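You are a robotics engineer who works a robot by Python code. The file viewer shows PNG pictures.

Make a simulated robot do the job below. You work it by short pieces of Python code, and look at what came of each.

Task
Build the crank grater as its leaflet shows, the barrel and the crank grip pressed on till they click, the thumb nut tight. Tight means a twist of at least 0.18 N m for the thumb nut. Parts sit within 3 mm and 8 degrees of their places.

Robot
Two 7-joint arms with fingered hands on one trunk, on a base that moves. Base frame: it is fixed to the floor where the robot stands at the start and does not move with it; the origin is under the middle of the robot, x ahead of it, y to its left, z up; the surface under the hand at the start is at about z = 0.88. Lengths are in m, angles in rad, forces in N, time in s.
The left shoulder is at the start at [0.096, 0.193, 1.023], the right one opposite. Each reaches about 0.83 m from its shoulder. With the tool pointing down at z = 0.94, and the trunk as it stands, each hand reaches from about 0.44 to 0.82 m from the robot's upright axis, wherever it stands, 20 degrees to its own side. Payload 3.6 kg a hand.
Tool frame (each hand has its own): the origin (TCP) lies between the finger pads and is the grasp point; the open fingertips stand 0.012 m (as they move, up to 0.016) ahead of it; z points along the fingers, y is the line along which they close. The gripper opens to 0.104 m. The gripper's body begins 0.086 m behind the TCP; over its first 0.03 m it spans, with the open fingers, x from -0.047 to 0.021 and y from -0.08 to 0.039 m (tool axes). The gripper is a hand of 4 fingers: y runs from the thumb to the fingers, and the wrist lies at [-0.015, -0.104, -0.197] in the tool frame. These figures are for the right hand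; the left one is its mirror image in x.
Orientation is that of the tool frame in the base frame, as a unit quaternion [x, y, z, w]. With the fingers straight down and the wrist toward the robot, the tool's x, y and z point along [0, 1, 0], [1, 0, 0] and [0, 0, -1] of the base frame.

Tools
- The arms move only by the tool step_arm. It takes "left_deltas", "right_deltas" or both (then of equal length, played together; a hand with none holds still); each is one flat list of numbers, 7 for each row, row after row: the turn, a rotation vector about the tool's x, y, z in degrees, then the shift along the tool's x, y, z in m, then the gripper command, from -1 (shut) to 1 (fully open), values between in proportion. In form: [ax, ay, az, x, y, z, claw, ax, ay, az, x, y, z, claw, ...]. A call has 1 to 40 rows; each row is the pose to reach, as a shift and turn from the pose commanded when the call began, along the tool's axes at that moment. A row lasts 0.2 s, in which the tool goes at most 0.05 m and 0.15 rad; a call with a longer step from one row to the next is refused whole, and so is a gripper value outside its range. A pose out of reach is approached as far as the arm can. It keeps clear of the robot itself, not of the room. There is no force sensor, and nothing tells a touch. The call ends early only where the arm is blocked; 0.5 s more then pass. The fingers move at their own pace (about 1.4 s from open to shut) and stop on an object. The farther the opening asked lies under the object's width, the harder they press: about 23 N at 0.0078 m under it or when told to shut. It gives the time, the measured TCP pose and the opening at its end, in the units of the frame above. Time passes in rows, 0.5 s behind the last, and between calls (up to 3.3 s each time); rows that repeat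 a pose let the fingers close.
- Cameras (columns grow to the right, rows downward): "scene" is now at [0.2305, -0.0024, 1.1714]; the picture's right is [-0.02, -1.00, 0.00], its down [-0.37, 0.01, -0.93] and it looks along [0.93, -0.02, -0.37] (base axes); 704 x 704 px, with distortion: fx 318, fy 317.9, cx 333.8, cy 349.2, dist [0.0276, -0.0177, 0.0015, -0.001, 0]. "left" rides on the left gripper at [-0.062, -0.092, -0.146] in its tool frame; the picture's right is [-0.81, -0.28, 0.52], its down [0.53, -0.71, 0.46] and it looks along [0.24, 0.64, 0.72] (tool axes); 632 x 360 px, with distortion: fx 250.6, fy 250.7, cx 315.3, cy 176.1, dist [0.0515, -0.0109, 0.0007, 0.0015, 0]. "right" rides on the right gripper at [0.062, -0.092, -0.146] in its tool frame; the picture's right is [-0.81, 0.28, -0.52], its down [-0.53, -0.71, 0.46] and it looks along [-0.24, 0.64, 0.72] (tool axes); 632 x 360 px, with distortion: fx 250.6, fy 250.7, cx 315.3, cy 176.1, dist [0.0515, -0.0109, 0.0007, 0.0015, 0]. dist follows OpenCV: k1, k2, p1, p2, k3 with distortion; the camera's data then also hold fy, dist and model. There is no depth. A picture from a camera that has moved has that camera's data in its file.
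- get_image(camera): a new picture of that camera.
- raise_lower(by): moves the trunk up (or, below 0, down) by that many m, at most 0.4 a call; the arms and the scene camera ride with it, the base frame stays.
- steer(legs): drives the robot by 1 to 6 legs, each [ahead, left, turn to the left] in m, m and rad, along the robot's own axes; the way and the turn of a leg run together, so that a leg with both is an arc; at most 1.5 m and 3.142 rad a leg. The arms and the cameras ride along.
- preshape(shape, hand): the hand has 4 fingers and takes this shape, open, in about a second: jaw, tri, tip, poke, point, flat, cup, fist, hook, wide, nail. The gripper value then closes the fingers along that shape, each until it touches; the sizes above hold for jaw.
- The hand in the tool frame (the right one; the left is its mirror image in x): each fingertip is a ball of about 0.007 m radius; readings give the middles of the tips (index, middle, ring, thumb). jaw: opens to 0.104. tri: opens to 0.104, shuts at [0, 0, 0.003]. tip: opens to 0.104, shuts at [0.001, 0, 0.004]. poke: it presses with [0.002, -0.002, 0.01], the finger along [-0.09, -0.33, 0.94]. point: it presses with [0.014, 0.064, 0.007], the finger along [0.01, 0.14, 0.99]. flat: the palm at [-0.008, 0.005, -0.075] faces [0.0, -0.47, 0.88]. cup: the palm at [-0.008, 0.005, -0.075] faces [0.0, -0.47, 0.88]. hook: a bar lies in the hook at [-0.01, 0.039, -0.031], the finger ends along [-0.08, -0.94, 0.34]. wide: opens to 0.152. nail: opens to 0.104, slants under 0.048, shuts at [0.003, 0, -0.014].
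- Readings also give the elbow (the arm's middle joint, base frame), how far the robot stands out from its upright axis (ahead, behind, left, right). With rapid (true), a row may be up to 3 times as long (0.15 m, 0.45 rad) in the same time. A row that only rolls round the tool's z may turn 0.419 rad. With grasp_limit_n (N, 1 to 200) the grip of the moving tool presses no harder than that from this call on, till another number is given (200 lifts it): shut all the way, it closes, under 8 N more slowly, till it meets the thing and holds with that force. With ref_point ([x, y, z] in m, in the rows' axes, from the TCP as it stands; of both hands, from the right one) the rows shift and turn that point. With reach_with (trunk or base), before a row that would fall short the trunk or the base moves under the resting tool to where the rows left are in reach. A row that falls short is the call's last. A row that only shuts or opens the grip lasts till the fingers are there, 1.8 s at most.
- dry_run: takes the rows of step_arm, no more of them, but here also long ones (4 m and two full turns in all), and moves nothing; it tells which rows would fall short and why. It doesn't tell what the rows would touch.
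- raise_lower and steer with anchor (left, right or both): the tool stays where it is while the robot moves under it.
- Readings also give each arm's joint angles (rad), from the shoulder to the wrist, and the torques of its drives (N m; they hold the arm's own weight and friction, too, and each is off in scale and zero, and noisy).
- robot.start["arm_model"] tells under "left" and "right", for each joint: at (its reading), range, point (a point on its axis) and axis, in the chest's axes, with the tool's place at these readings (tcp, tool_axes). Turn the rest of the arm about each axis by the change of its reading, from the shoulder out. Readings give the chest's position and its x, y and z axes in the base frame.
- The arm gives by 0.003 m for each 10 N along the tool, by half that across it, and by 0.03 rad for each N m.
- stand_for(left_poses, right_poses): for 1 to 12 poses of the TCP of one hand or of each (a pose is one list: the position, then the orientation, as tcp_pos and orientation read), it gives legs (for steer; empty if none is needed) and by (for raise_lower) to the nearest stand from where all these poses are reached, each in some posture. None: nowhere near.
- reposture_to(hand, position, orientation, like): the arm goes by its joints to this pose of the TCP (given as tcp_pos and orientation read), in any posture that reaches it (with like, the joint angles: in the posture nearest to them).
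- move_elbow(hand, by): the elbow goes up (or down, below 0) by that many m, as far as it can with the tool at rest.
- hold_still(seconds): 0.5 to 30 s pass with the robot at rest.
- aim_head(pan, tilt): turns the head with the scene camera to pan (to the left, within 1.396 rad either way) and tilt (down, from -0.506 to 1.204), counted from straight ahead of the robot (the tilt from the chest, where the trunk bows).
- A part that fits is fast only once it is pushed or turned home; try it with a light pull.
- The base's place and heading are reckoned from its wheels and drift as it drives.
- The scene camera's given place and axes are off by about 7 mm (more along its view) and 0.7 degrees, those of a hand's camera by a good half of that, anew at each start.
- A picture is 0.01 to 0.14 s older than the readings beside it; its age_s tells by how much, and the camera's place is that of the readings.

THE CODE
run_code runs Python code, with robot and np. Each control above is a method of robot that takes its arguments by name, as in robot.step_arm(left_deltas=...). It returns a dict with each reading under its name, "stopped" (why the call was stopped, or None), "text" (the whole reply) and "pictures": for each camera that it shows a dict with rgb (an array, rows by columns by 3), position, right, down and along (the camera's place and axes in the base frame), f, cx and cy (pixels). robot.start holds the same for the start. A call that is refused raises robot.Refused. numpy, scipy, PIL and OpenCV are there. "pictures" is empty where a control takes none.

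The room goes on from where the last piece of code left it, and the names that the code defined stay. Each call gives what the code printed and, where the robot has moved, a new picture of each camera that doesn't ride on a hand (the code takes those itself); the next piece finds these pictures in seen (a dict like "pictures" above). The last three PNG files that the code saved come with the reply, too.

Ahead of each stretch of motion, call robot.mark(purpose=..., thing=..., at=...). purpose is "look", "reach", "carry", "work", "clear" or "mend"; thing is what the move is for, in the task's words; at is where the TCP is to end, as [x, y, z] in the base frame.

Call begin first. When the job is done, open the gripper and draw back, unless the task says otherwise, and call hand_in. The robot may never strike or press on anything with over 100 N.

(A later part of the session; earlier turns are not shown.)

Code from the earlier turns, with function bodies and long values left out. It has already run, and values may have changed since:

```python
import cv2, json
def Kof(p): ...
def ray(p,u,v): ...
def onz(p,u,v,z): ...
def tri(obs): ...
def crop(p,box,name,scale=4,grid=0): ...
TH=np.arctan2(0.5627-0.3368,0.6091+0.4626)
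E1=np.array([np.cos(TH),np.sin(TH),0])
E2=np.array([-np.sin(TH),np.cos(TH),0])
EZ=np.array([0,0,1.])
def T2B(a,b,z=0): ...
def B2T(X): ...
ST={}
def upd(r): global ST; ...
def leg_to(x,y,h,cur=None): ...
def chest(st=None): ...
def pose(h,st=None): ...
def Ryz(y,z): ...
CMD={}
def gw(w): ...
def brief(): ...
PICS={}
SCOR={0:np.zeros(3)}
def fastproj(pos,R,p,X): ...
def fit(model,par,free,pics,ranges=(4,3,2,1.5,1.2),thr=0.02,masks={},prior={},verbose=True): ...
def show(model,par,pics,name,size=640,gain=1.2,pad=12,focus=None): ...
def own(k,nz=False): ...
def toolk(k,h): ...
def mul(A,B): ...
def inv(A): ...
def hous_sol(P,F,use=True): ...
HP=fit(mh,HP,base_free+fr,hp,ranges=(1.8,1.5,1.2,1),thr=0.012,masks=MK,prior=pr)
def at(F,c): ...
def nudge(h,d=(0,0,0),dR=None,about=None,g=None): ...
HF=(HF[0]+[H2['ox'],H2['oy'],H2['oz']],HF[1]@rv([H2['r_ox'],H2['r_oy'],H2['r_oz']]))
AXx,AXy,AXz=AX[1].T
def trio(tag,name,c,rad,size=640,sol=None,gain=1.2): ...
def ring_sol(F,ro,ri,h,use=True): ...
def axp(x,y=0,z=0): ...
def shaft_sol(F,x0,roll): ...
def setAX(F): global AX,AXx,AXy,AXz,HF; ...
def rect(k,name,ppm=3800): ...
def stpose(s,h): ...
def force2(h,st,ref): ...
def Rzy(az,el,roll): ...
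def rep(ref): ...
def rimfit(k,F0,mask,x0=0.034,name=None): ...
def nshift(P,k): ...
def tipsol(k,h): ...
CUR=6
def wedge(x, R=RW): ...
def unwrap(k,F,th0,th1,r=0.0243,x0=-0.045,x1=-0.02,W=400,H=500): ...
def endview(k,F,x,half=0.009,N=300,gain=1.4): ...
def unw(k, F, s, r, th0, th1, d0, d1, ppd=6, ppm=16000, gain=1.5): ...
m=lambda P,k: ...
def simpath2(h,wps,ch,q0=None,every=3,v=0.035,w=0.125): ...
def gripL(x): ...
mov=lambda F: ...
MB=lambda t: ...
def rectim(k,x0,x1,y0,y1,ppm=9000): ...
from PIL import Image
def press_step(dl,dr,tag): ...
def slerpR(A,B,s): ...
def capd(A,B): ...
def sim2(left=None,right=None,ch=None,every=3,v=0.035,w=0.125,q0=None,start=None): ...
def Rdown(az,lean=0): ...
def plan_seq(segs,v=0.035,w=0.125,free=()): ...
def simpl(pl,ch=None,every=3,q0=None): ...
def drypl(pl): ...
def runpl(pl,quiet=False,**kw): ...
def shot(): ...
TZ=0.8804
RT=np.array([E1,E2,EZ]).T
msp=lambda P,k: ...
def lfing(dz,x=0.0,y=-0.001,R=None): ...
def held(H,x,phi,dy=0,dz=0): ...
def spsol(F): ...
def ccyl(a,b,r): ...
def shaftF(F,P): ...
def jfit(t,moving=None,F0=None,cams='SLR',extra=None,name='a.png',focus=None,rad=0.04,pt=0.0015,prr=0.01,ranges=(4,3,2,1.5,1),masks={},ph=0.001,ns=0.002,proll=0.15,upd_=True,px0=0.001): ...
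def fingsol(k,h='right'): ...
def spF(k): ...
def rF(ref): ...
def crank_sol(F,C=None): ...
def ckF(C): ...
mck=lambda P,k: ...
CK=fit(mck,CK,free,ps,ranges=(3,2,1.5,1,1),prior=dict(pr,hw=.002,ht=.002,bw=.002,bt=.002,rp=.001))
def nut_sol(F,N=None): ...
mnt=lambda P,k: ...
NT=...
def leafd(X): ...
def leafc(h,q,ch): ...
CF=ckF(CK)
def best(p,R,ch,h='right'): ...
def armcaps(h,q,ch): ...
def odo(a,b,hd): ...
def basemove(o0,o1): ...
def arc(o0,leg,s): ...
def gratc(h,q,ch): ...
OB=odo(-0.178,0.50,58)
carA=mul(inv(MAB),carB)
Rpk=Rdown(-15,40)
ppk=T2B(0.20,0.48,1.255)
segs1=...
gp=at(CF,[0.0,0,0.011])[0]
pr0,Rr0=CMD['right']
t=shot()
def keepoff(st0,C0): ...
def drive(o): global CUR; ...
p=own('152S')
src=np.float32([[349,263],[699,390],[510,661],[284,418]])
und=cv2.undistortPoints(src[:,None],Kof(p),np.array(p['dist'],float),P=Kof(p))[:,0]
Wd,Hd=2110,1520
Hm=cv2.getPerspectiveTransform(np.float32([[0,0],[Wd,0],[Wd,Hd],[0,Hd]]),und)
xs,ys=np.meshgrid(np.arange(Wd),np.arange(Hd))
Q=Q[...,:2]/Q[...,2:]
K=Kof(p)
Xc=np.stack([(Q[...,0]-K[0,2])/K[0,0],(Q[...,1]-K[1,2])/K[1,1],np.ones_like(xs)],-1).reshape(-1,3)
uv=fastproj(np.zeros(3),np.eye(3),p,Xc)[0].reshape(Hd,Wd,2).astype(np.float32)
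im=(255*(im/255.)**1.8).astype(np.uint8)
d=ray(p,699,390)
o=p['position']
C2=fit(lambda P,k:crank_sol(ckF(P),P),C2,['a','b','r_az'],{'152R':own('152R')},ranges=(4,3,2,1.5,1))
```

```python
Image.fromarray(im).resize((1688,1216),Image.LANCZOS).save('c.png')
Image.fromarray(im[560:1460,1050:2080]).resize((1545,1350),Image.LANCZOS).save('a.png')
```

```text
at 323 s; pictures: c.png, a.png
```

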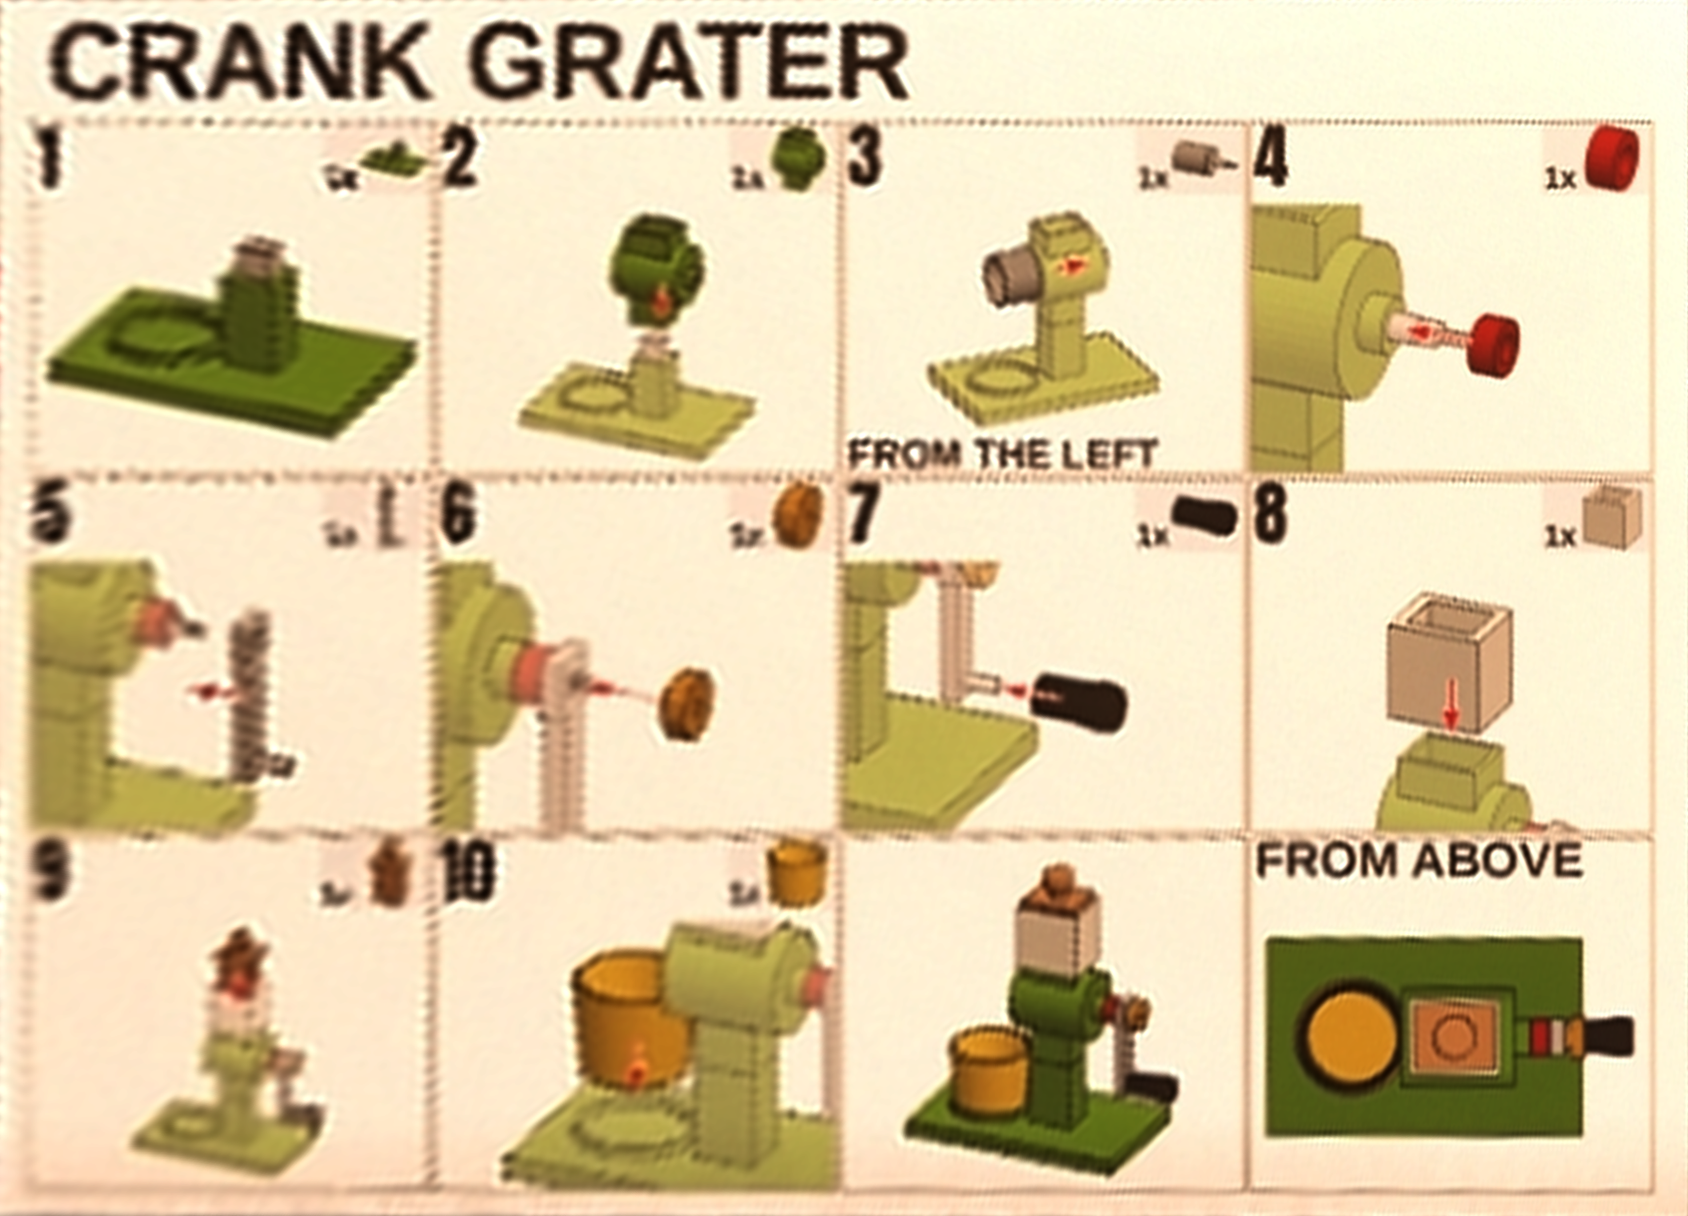

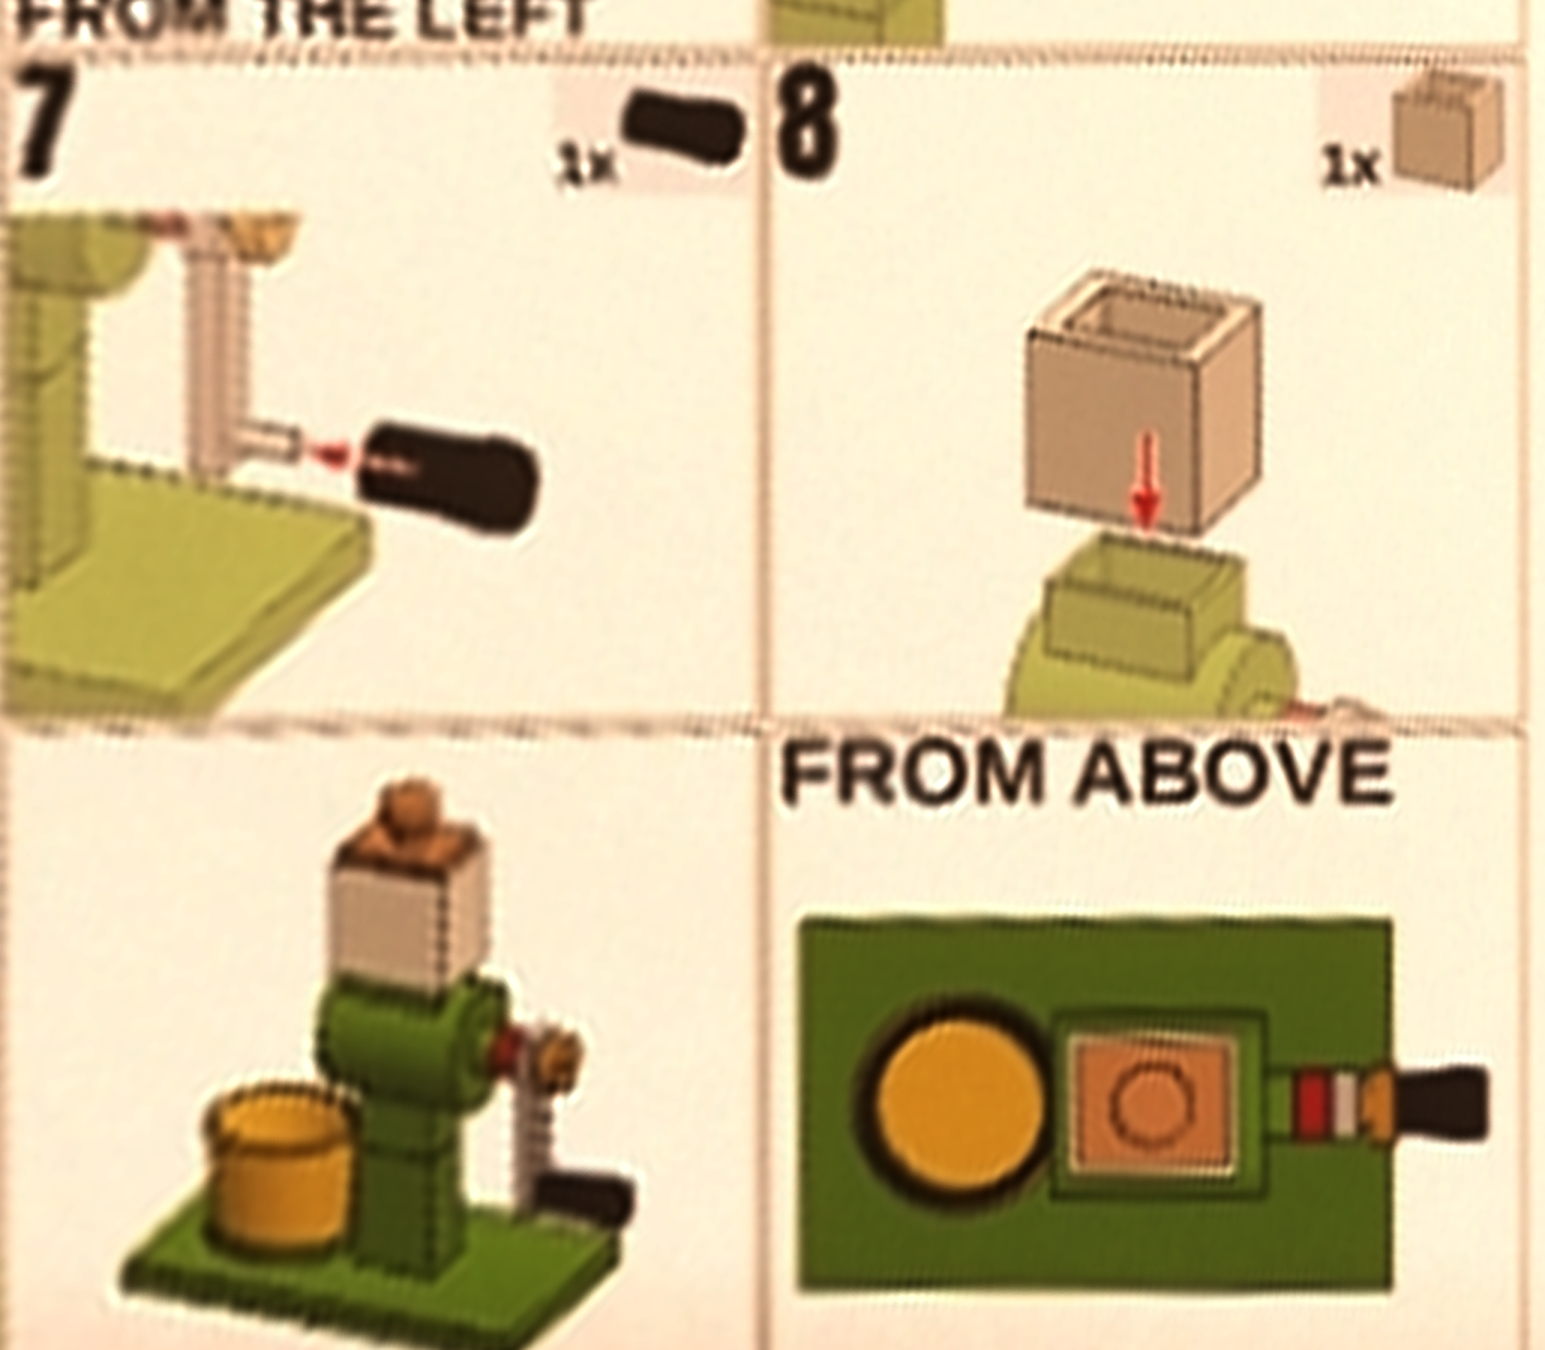

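```python
CF2=ckF(C2); azc=np.degrees(C2['r_az'])+90; Rck=Rdown(azc,2.5); gp=at(CF2,[0.0,0,0.0112])[0]
wps=[(T2B(0.455,0.615,1.02),Rdown(6),gw(0.036)),(gp+EZ*0.065+E1*0.015-E2*0.02,Rdown(-6),gw(0.036)),(gp+EZ*0.027,Rck,gw(0.036),0.02)]
pl=plan_seq([dict(right=wps,ease=True)]); q2=simpl(pl,every=2)
assert leafc('right',q2['right'],chest())>0.012
runpl(pl,grasp_limit_n=25); t=shot(); print(t,leafc('right',ST['right_joint angles'],chest()))
C3=fit(lambda P,k:crank_sol(ckF(P),P),C2,['a','b','r_az'],{t+'R':own(t+'R')},ranges=(4,3,2,1.5,1),masks={t+'R':[[(290,245),(345,235),(345,190),(400,98),(632,100),(632,360),(295,290)],[(305,170),(345,140),(400,98),(345,215),(305,200)]]})
show(lambda P,k:crank_sol(ckF(P),P)+tipsol(k,'right'),C3,{t+'R':own(t+'R')},'b.png',size=900,focus=(gp,0.06))
```

```text
0  | r [0.41 0.53 1.11] [ 1.8  2.  -0.8  2.2 -1.8  1.6 -2.1] e0.000 elb[0.23 0.23 1.21] leaf 0.117 | arms 0.275
2  | r [0.43 0.57 1.07] [ 1.7  1.8 -0.9  2.2 -1.9  1.6 -1.9] e0.000 elb[0.27 0.26 1.2 ] leaf 0.066 | arms 0.275
4  | r [0.45 0.61 1.03] [ 1.6  1.6 -0.9  2.1 -2.1  1.6 -1.8] e0.000 elb[0.3  0.3  1.18] leaf 0.052 | arms 0.275
6  | r [0.47 0.66 0.99] [ 1.6  1.4 -1.   1.9 -2.2  1.7 -1.7] e0.000 elb[0.32 0.36 1.14] leaf 0.046 | arms 0.275
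8  | r [0.48 0.72 0.97] [ 1.6  1.2 -1.   1.7 -2.4  1.7 -1.7] e0.000 elb[0.33 0.43 1.12] leaf 0.028 | arms 0.275
10  | r [0.48 0.75 0.94] [ 1.6  1.  -1.1  1.7 -2.5  1.8 -1.5] e0.000 elb[0.33 0.46 1.1 ] leaf 0.022 | arms 0.275
12  | r [0.47 0.76 0.92] [ 1.6  1.  -1.1  1.6 -2.5  1.8 -1.5] e0.000 elb[0.33 0.48 1.09] leaf 0.022 | arms 0.275
left T [0.0247 0.8819 1.2553] cmd-meas mm [-1.   0.5 -2.9] 0.29deg w 0.0 q [2.602, 1.009, -1.333, 2.431, 1.134, -1.018, 1.176] elb [-0.422  0.938  1.266] leaf 0.495
right T [0.4705 0.7533 0.9182] cmd-meas mm [1.5 2.  0.4] 0.15deg w 0.0352 q [1.588, 0.998, -1.068, 1.649, -2.508, 1.798, -1.461] elb [0.331 0.477 1.088] leaf 0.074
153 0.021652211657877868
a=470.16(0.11)  b=756.59(0.13)  r_az=-102.36(0.66)
    153R 67 / 222 med 0.14
at 326 s; pictures: scene, b.png
```

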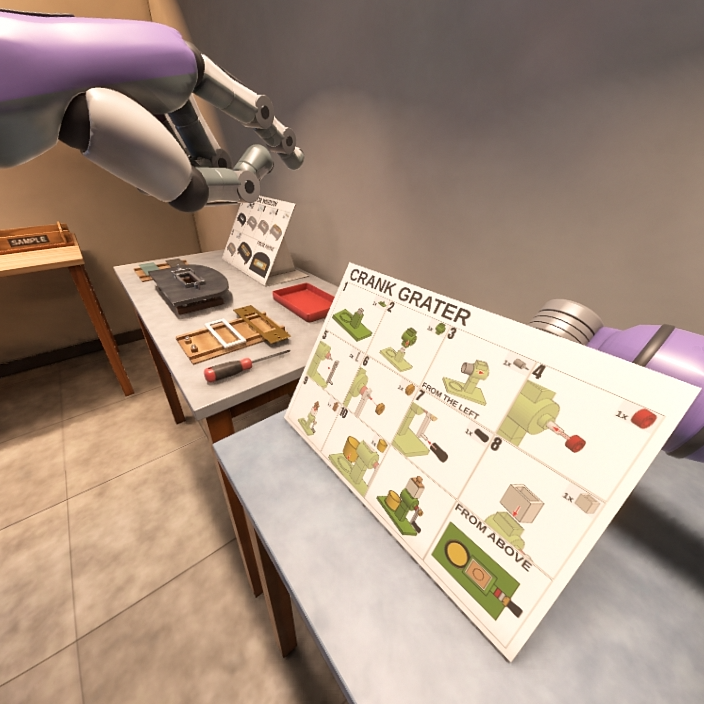

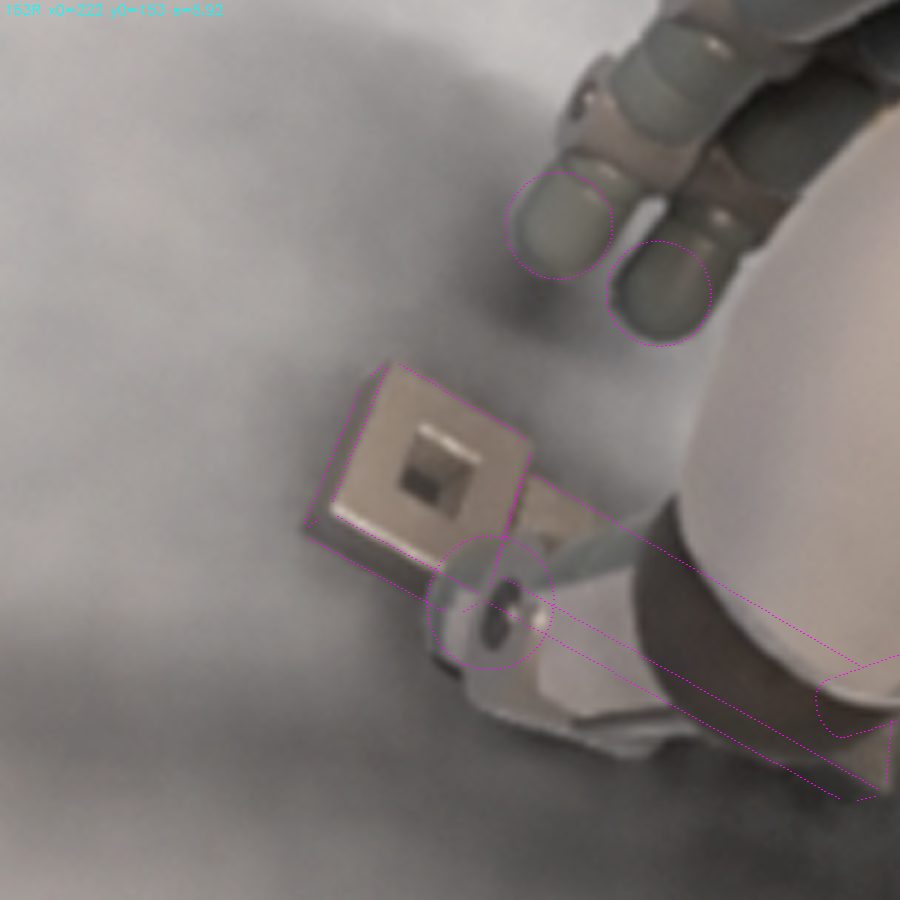

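```python
ref=ST
gp=T2B(0.4712,0.7583,0.8917)
runpl(plan_seq([dict(right=[(gp+EZ*0.014,Rck,gw(0.035)),(gp,Rck,gw(0.034),0.006)],ease=True)]),grasp_limit_n=25); t=shot(); print(t,force2('right',ST,ref),ST['right_fingertips'])
RMo=[[(290,245),(345,235),(345,190),(400,98),(632,100),(632,360),(295,290)],[(305,170),(345,140),(400,98),(345,215),(305,200)]]
C4=fit(lambda P,k:crank_sol(ckF(P),P),C3,['a','b','r_az'],{t+'R':own(t+'R')},ranges=(3,2,1.5,1),masks={t+'R':RMo},prior=dict(r_az=.005))
show(lambda P,k:crank_sol(ckF(P),P)+tipsol(k,'right'),C4,{t+'R':own(t+'R')},'b.png',size=900,focus=(gp,0.045))
print('hub in tool',mul(inv(toolk(t+'R','right')),ckF(C4))[0])
```

```text
left T [0.0244 0.8816 1.2555] cmd-meas mm [-0.7  0.8 -3.1] 0.29deg w 0.0 q [2.602, 1.011, -1.333, 2.431, 1.134, -1.018, 1.176] elb [-0.423  0.937  1.266] leaf 0.496
right T [0.4722 0.7569 0.8949] cmd-meas mm [-1.   1.4 -3.2] 0.29deg w 0.0349 q [1.552, 0.981, -1.087, 1.62, -2.531, 1.749, -1.435] elb [0.328 0.479 1.079] leaf 0.081
154 [ 1.3  0.6 -4.3] [[0.0084, 0.0243, 0.0041], [-0.0086, 0.024, 0.0039], [-0.0244, -0.0071, -0.0556], [0.0006, -0.025, 0.0038]]
a=471.12(0.13)  b=756.66(0.12)  r_az=-102.35(0.27)
    154R 80 / 246 med 0.26
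hub in tool [-0.0004  0.0001  0.0127]
at 327 s; pictures: scene, b.png
```

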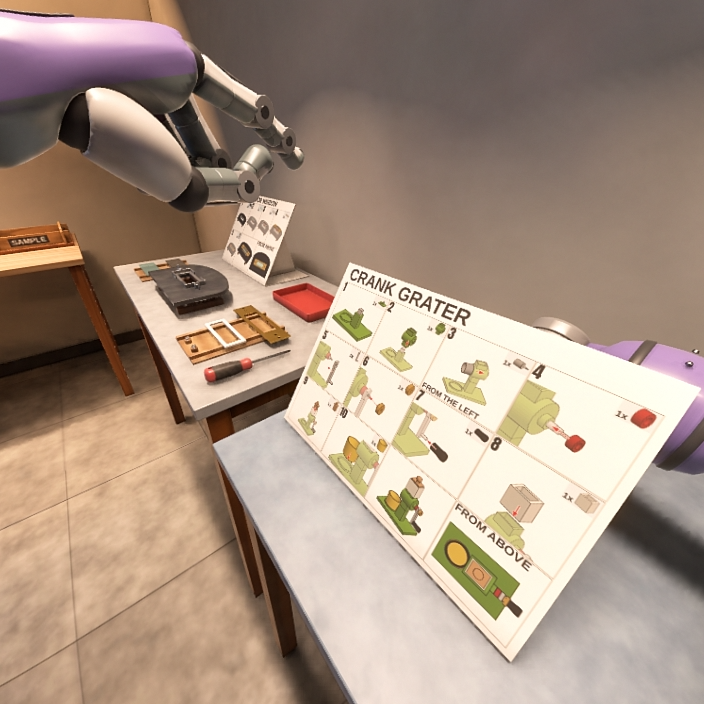

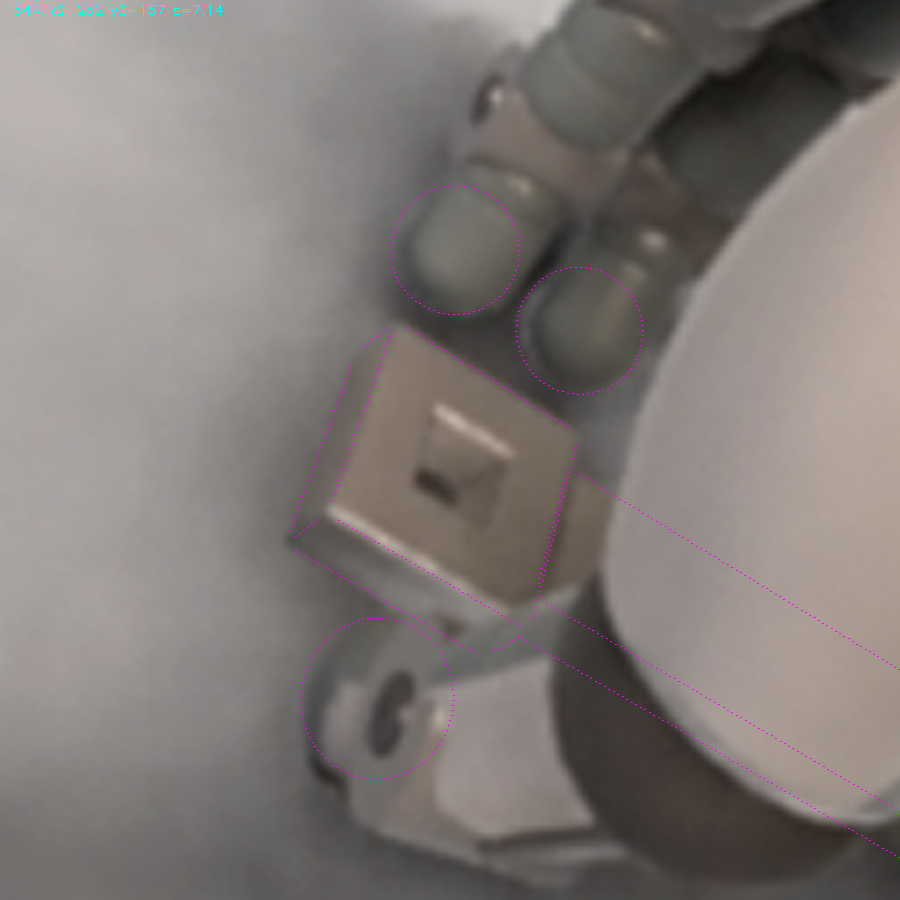

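```python
X,e=tri([(own('146S'),567.9,424.6),(own('146L'),403,125.2)]); 
Xs,e2=tri([(own('146S'),574.6,419.5),(own('146L'),403.3,118.2)])
Ft=stpose(PICS['146S']['st'],'right'); print('nail',np.round(Ft[1].T@(X-Ft[0]),4),e,'spacer face',np.round(Ft[1].T@(Xs-Ft[0]),4),e2)
for k,C_ in(('153R',C3),('154R',C4),('152R',C2)):
    P_=dict(C_,z=0.)
    mm=lambda P,k:crank_sol((ckF(P)[0]+EZ*P['z'],ckF(P)[1]),P)
    P_=fit(mm,P_,['a','b','z','r_az'],{k:own(k)},ranges=(2,1.5,1,1),masks={k:RMo} if k!='152R' else {},prior=dict(r_az=.005))
    print(k,'tool z by cam',toolk(k,'right')[0][2],'reading',PICS[k]['st']['right_tcp_pos'][2])
for k in ['143R','144R']: print(k,'tool z by cam',toolk(k,'right')[0][2],'reading',PICS[k]['st']['right_tcp_pos'][2])
print(np.array(ST['right_joint torques'])-np.array(ref['right_joint torques']))
crop(own('146S'),(560,392,620,456),'a.png',scale=14,grid=10); crop(own('154R'),(255,170,345,290),'b.png',scale=9,grid=10); crop(own('151S'),(200,110,320,215),'c.png',scale=8,grid=10)
```

```text
nail [0.0113 0.0133 0.0133] [array([-1.2, -0.6]), array([ 1.3, -0.5])] spacer face [ 0.0014 -0.001   0.0143] [array([-1.4, -0.7]), array([ 1.5, -0.7])]
a=470.14(0.56)  b=756.60(0.51)  z=0.04(1.15)  r_az=-102.36(0.26)
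    153R 66 / 221 med 0.14
153R tool z by cam 0.9182256340708659 reading 0.9182
a=470.62(0.55)  b=757.20(0.56)  z=0.92(0.96)  r_az=-102.34(0.27)
    154R 80 / 251 med 0.20
154R tool z by cam 0.8930462061013729 reading 0.8949
a=471.05(1.00)  b=754.25(1.07)  z=2.40(2.42)  r_az=-102.77(0.19)
    152R 119 / 120 med 0.09
152R tool z by cam 1.1242401267983952 reading 1.1267
143R tool z by cam 0.8923211222940637 reading 0.8924
144R tool z by cam 0.892429368195262 reading 0.8924
[-1.63 -0.32 -1.14 -0.63  0.22 -0.17 -0.02]
at 327 s; pictures: a.png, b.png, c.png
```

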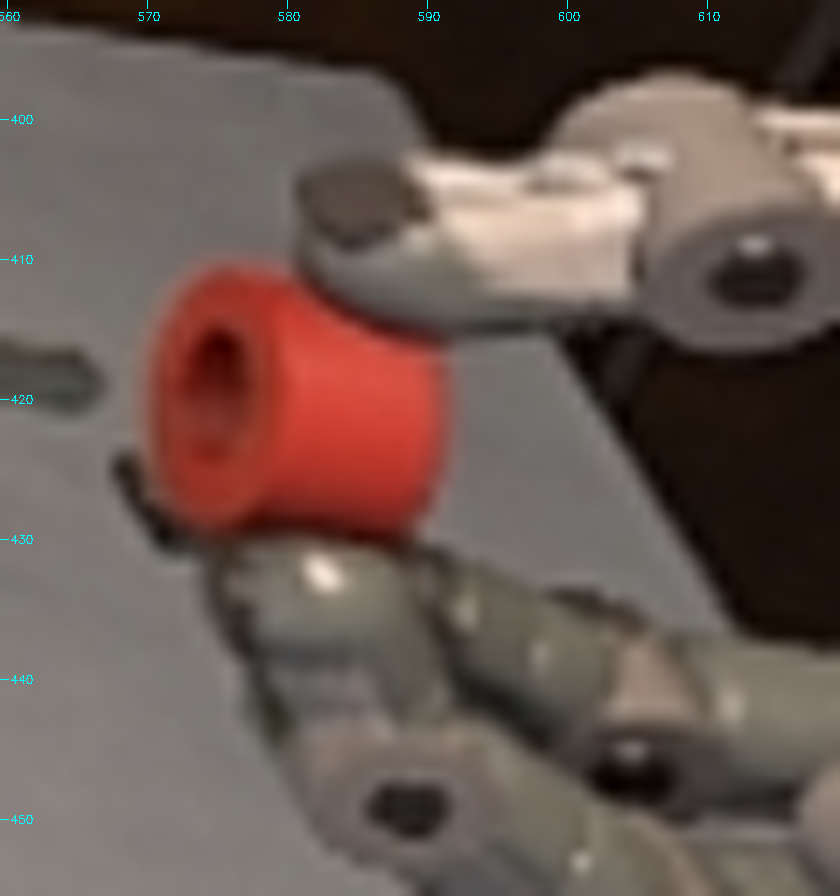

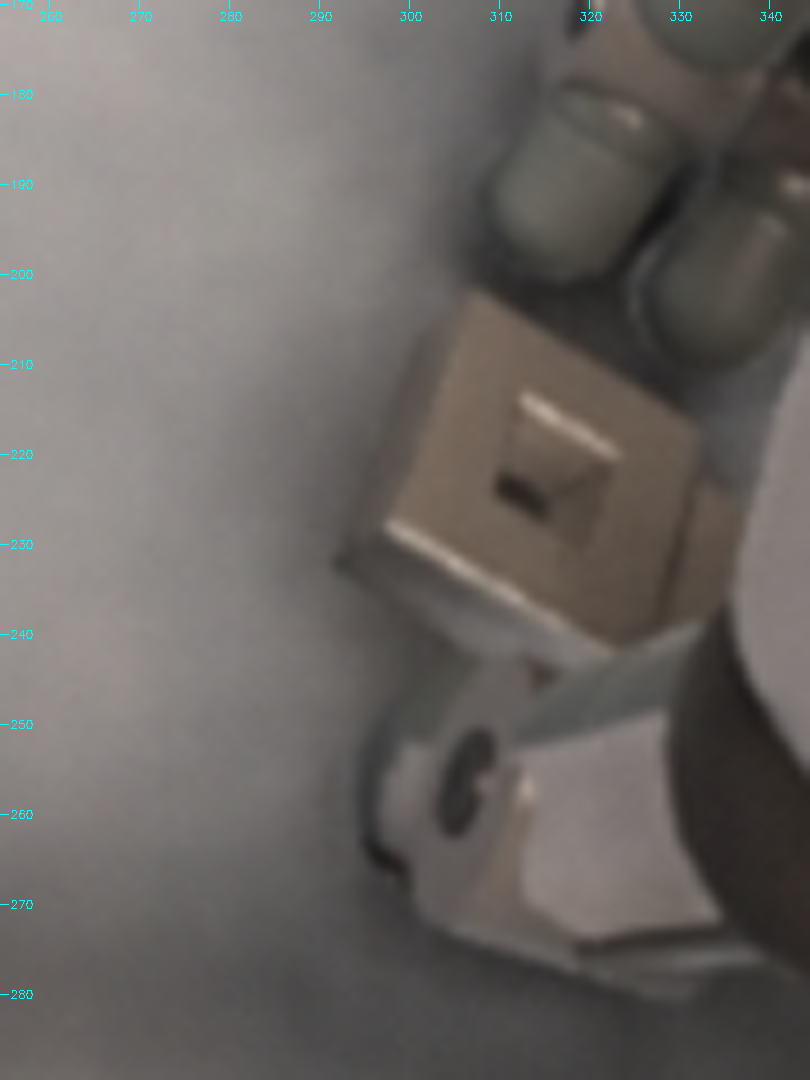

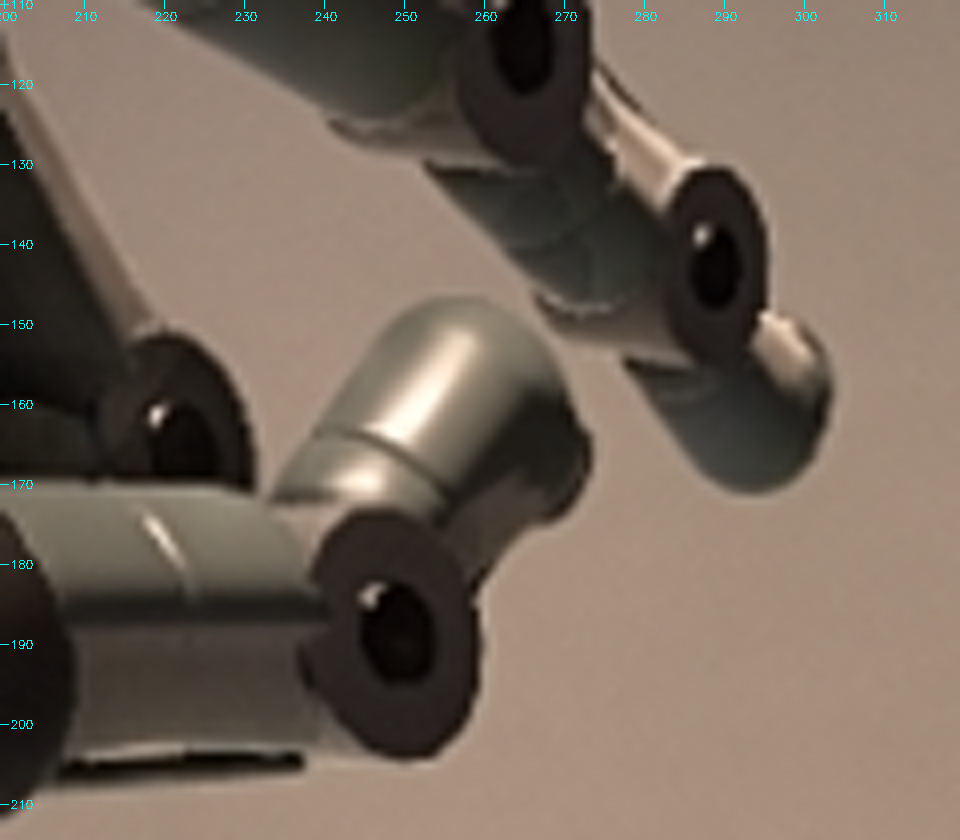

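```python
Rck=Rdown(azc,0.3); gp2=T2B(0.4708,0.7582,0.8878)
runpl(plan_seq([dict(right=[(gp2,Rck,gw(0.034))],n=2)]),quiet=True,grasp_limit_n=25); t=shot(); print(t,B2T(pose('right')[0]),toolk(t+'R','right')[0][2],force2('right',ST,ref),ST['right_fingertips'])
runpl(plan_seq([dict(right=[nudge('right',g=-1)],n=1)]),quiet=True,grasp_limit_n=22); t2=shot(); print(t2,B2T(pose('right')[0]),toolk(t2+'R','right')[0][2],force2('right',ST,ref),ST['right_grip_width'],ST['right_fingertips'])
show(lambda P,k:crank_sol(ckF(P),P)+tipsol(k,'right'),C4,{k:own(k) for k in[t+'R',t2+'R']},'b.png',size=800,focus=(gp,0.04))
```

```text
155 [0.4702 0.7575 0.8929] 0.8914086102356877 [-0.3  0.8 -6.8] [[0.0084, 0.0243, 0.0041], [-0.0086, 0.024, 0.0039], [-0.0244, -0.0071, -0.0556], [0.0006, -0.025, 0.0038]]
156 [0.4692 0.7579 0.8925] 0.8924924990596698 [ 1.6 -0.4 -6.7] 0.0234 [[0.0088, 0.0172, 0.0037], [-0.008, 0.0172, 0.0039], [-0.0244, -0.0071, -0.0556], [-0.0012, -0.0236, 0.0026]]
at 329 s; pictures: scene, b.png
```

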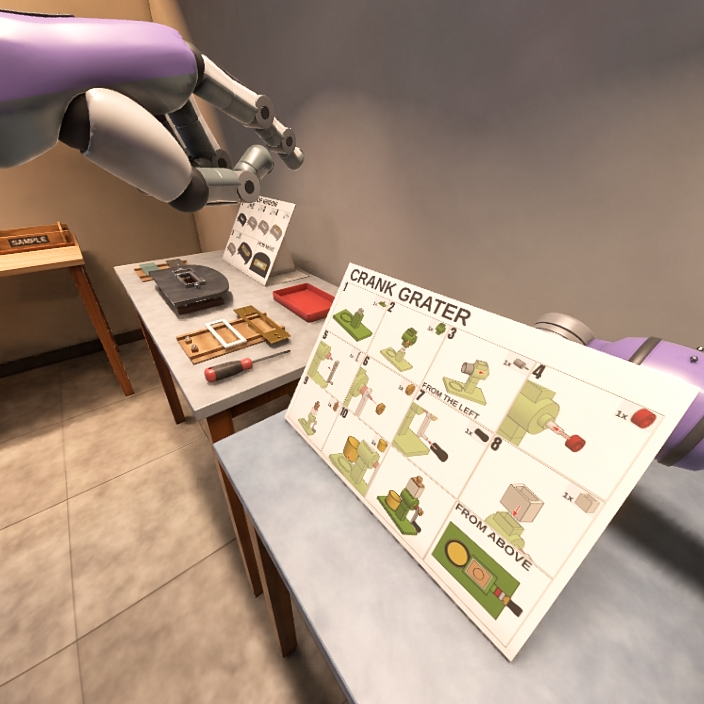

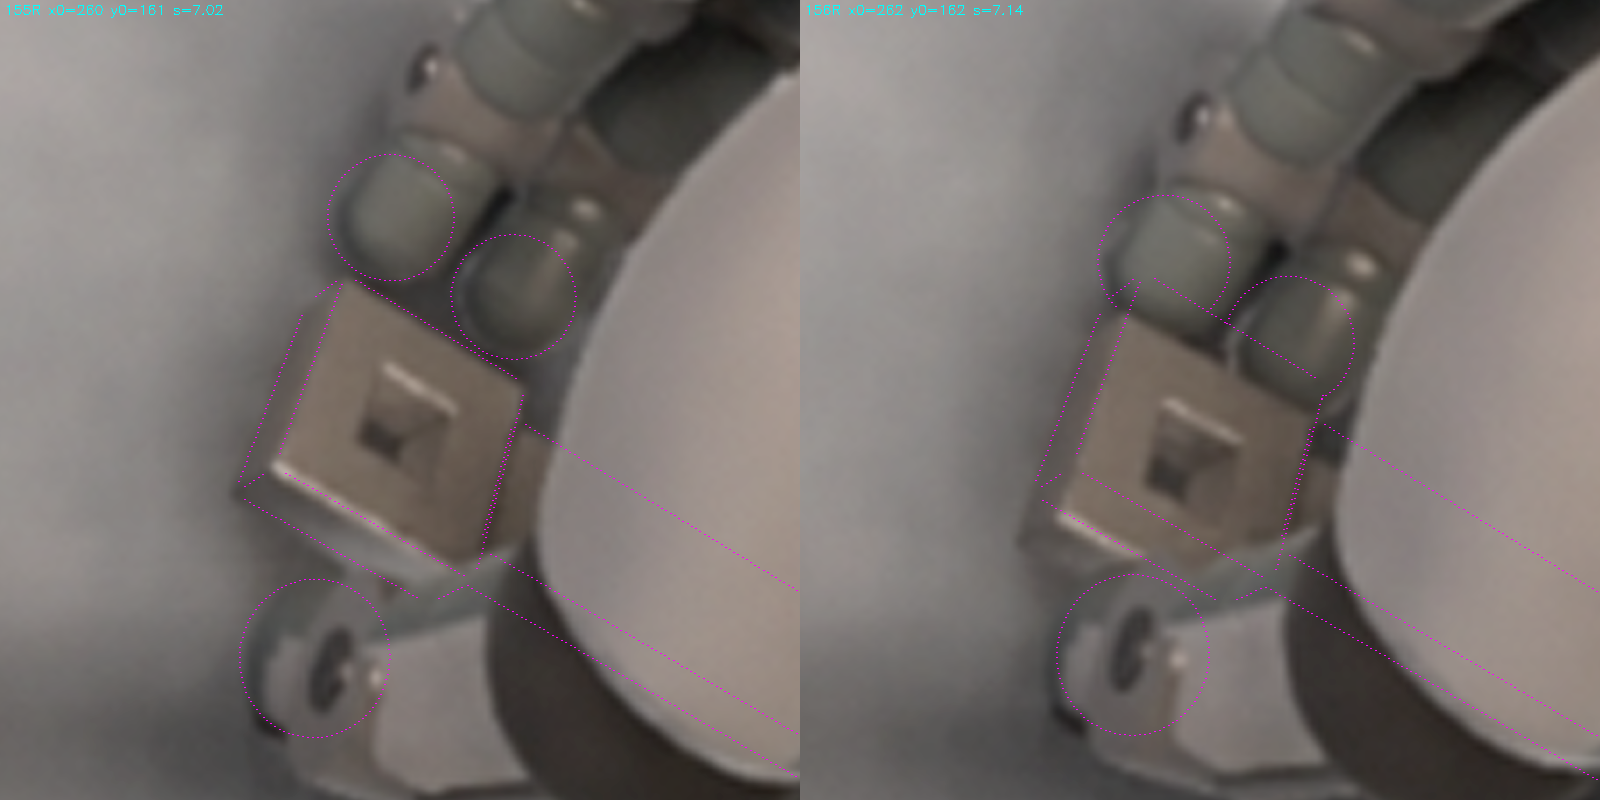

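```python
runpl(plan_seq([dict(right=[nudge('right',EZ*0.002,g=-1)],n=2),dict(right=[nudge('right',EZ*0.002,g=-1)],n=2)]),quiet=True,grasp_limit_n=22); t3=shot(); print(t3,B2T(pose('right')[0]),toolk(t3+'R','right')[0][2],force2('right',ST,ref),ST['right_grip_width'],ST['right_fingertips'])
show(lambda P,k:crank_sol(ckF(P),P)+tipsol(k,'right'),C4,{k:own(k) for k in[t2+'R',t3+'R']},'b.png',size=800,focus=(gp,0.04))
```

```text
157 [0.47   0.7569 0.8919] 0.8922577087372612 [ 1.3 -1.2 -3.6] 0.0144 [[0.0082, 0.0121, 0.0031], [-0.0086, 0.0141, 0.0045], [-0.0251, -0.006, -0.0629], [0.0, -0.0199, 0.0037]]
at 330 s; pictures: scene, b.png
```

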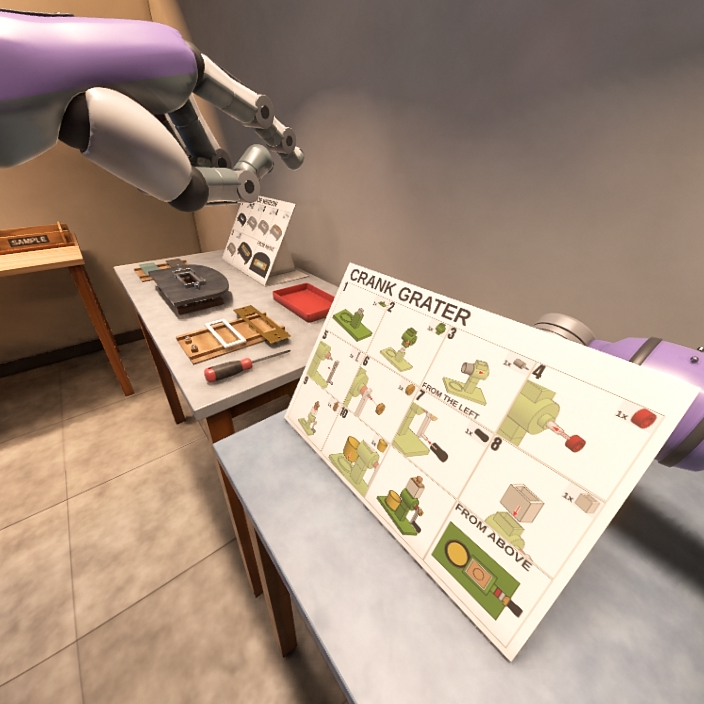

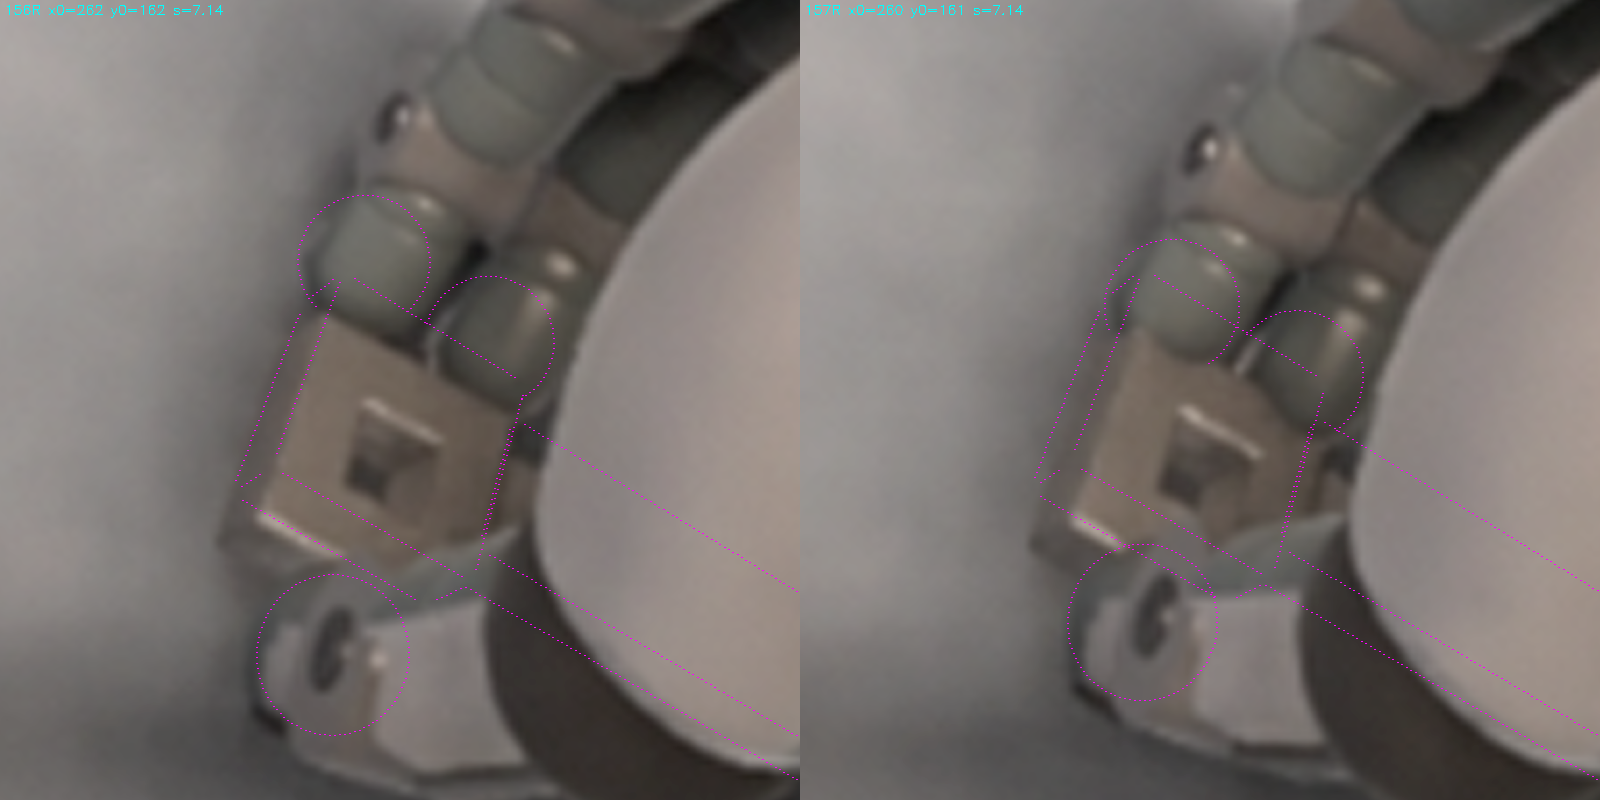

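```python
RMc=[[(292,243),(310,236),(336,236),(339,205),(344,190),(400,98),(632,100),(632,360),(345,280),(295,268)],[(303,200),(309,186),(345,140),(400,98),(345,224),(331,224),(322,214),(308,211)]]
C5=dict(C4); C5['a']-=0.004; C5['r_az']-=np.radians(3)
C5=fit(lambda P,k:crank_sol(ckF(P),P),C5,['a','b','r_az'],{'157R':own('157R')},ranges=(4,3,2,1.5,1),masks={'157R':RMc},prior=dict(r_az=.05))
CKH=mul(inv(toolk('157R','right')),ckF(C5)); print(CKH)
robot.mark(purpose='carry',thing='crank',at=[float(x) for x in axp(0.075)])
runpl(plan_seq([dict(right=[(CMD['right'][0]+EZ*0.024+E1*0.004-E2*0.006,Rck,-1,0.007)],ease=True)]),quiet=True,grasp_limit_n=22); t=shot(); print(t,B2T(pose('right')[0]),force2('right',ST,ref),ST['right_grip_width'],ST['right_fingertips'])
show(lambda P,k:crank_sol(mul(toolk(k,'right'),CKH))+tipsol(k,'right'),C4,{k:own(k) for k in['157R',t+'R']},'b.png',size=800,pad=0)
crop(own(t+'R'),(270,170,420,320),'a.png',scale=7,grid=10)
```

```text
a=465.27(0.25)  b=756.01(0.15)  r_az=-102.29(1.04)
    157R 45 / 248 med 0.24
(array([-0.0013, -0.0032,  0.0119]), array([[-1.    ,  0.0069, -0.0029],
       [ 0.0069,  1.    ,  0.0009],
       [ 0.003 ,  0.0009, -1.    ]]))
158 [0.4747 0.7499 0.9122] [ 0.4  0.3 -0.4] 0.0144 [[0.0081, 0.0124, 0.0038], [-0.0086, 0.0141, 0.0045], [-0.0248, -0.005, -0.0661], [-0.0009, -0.0193, 0.0031]]
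at 331 s; pictures: scene, b.png, a.png
```

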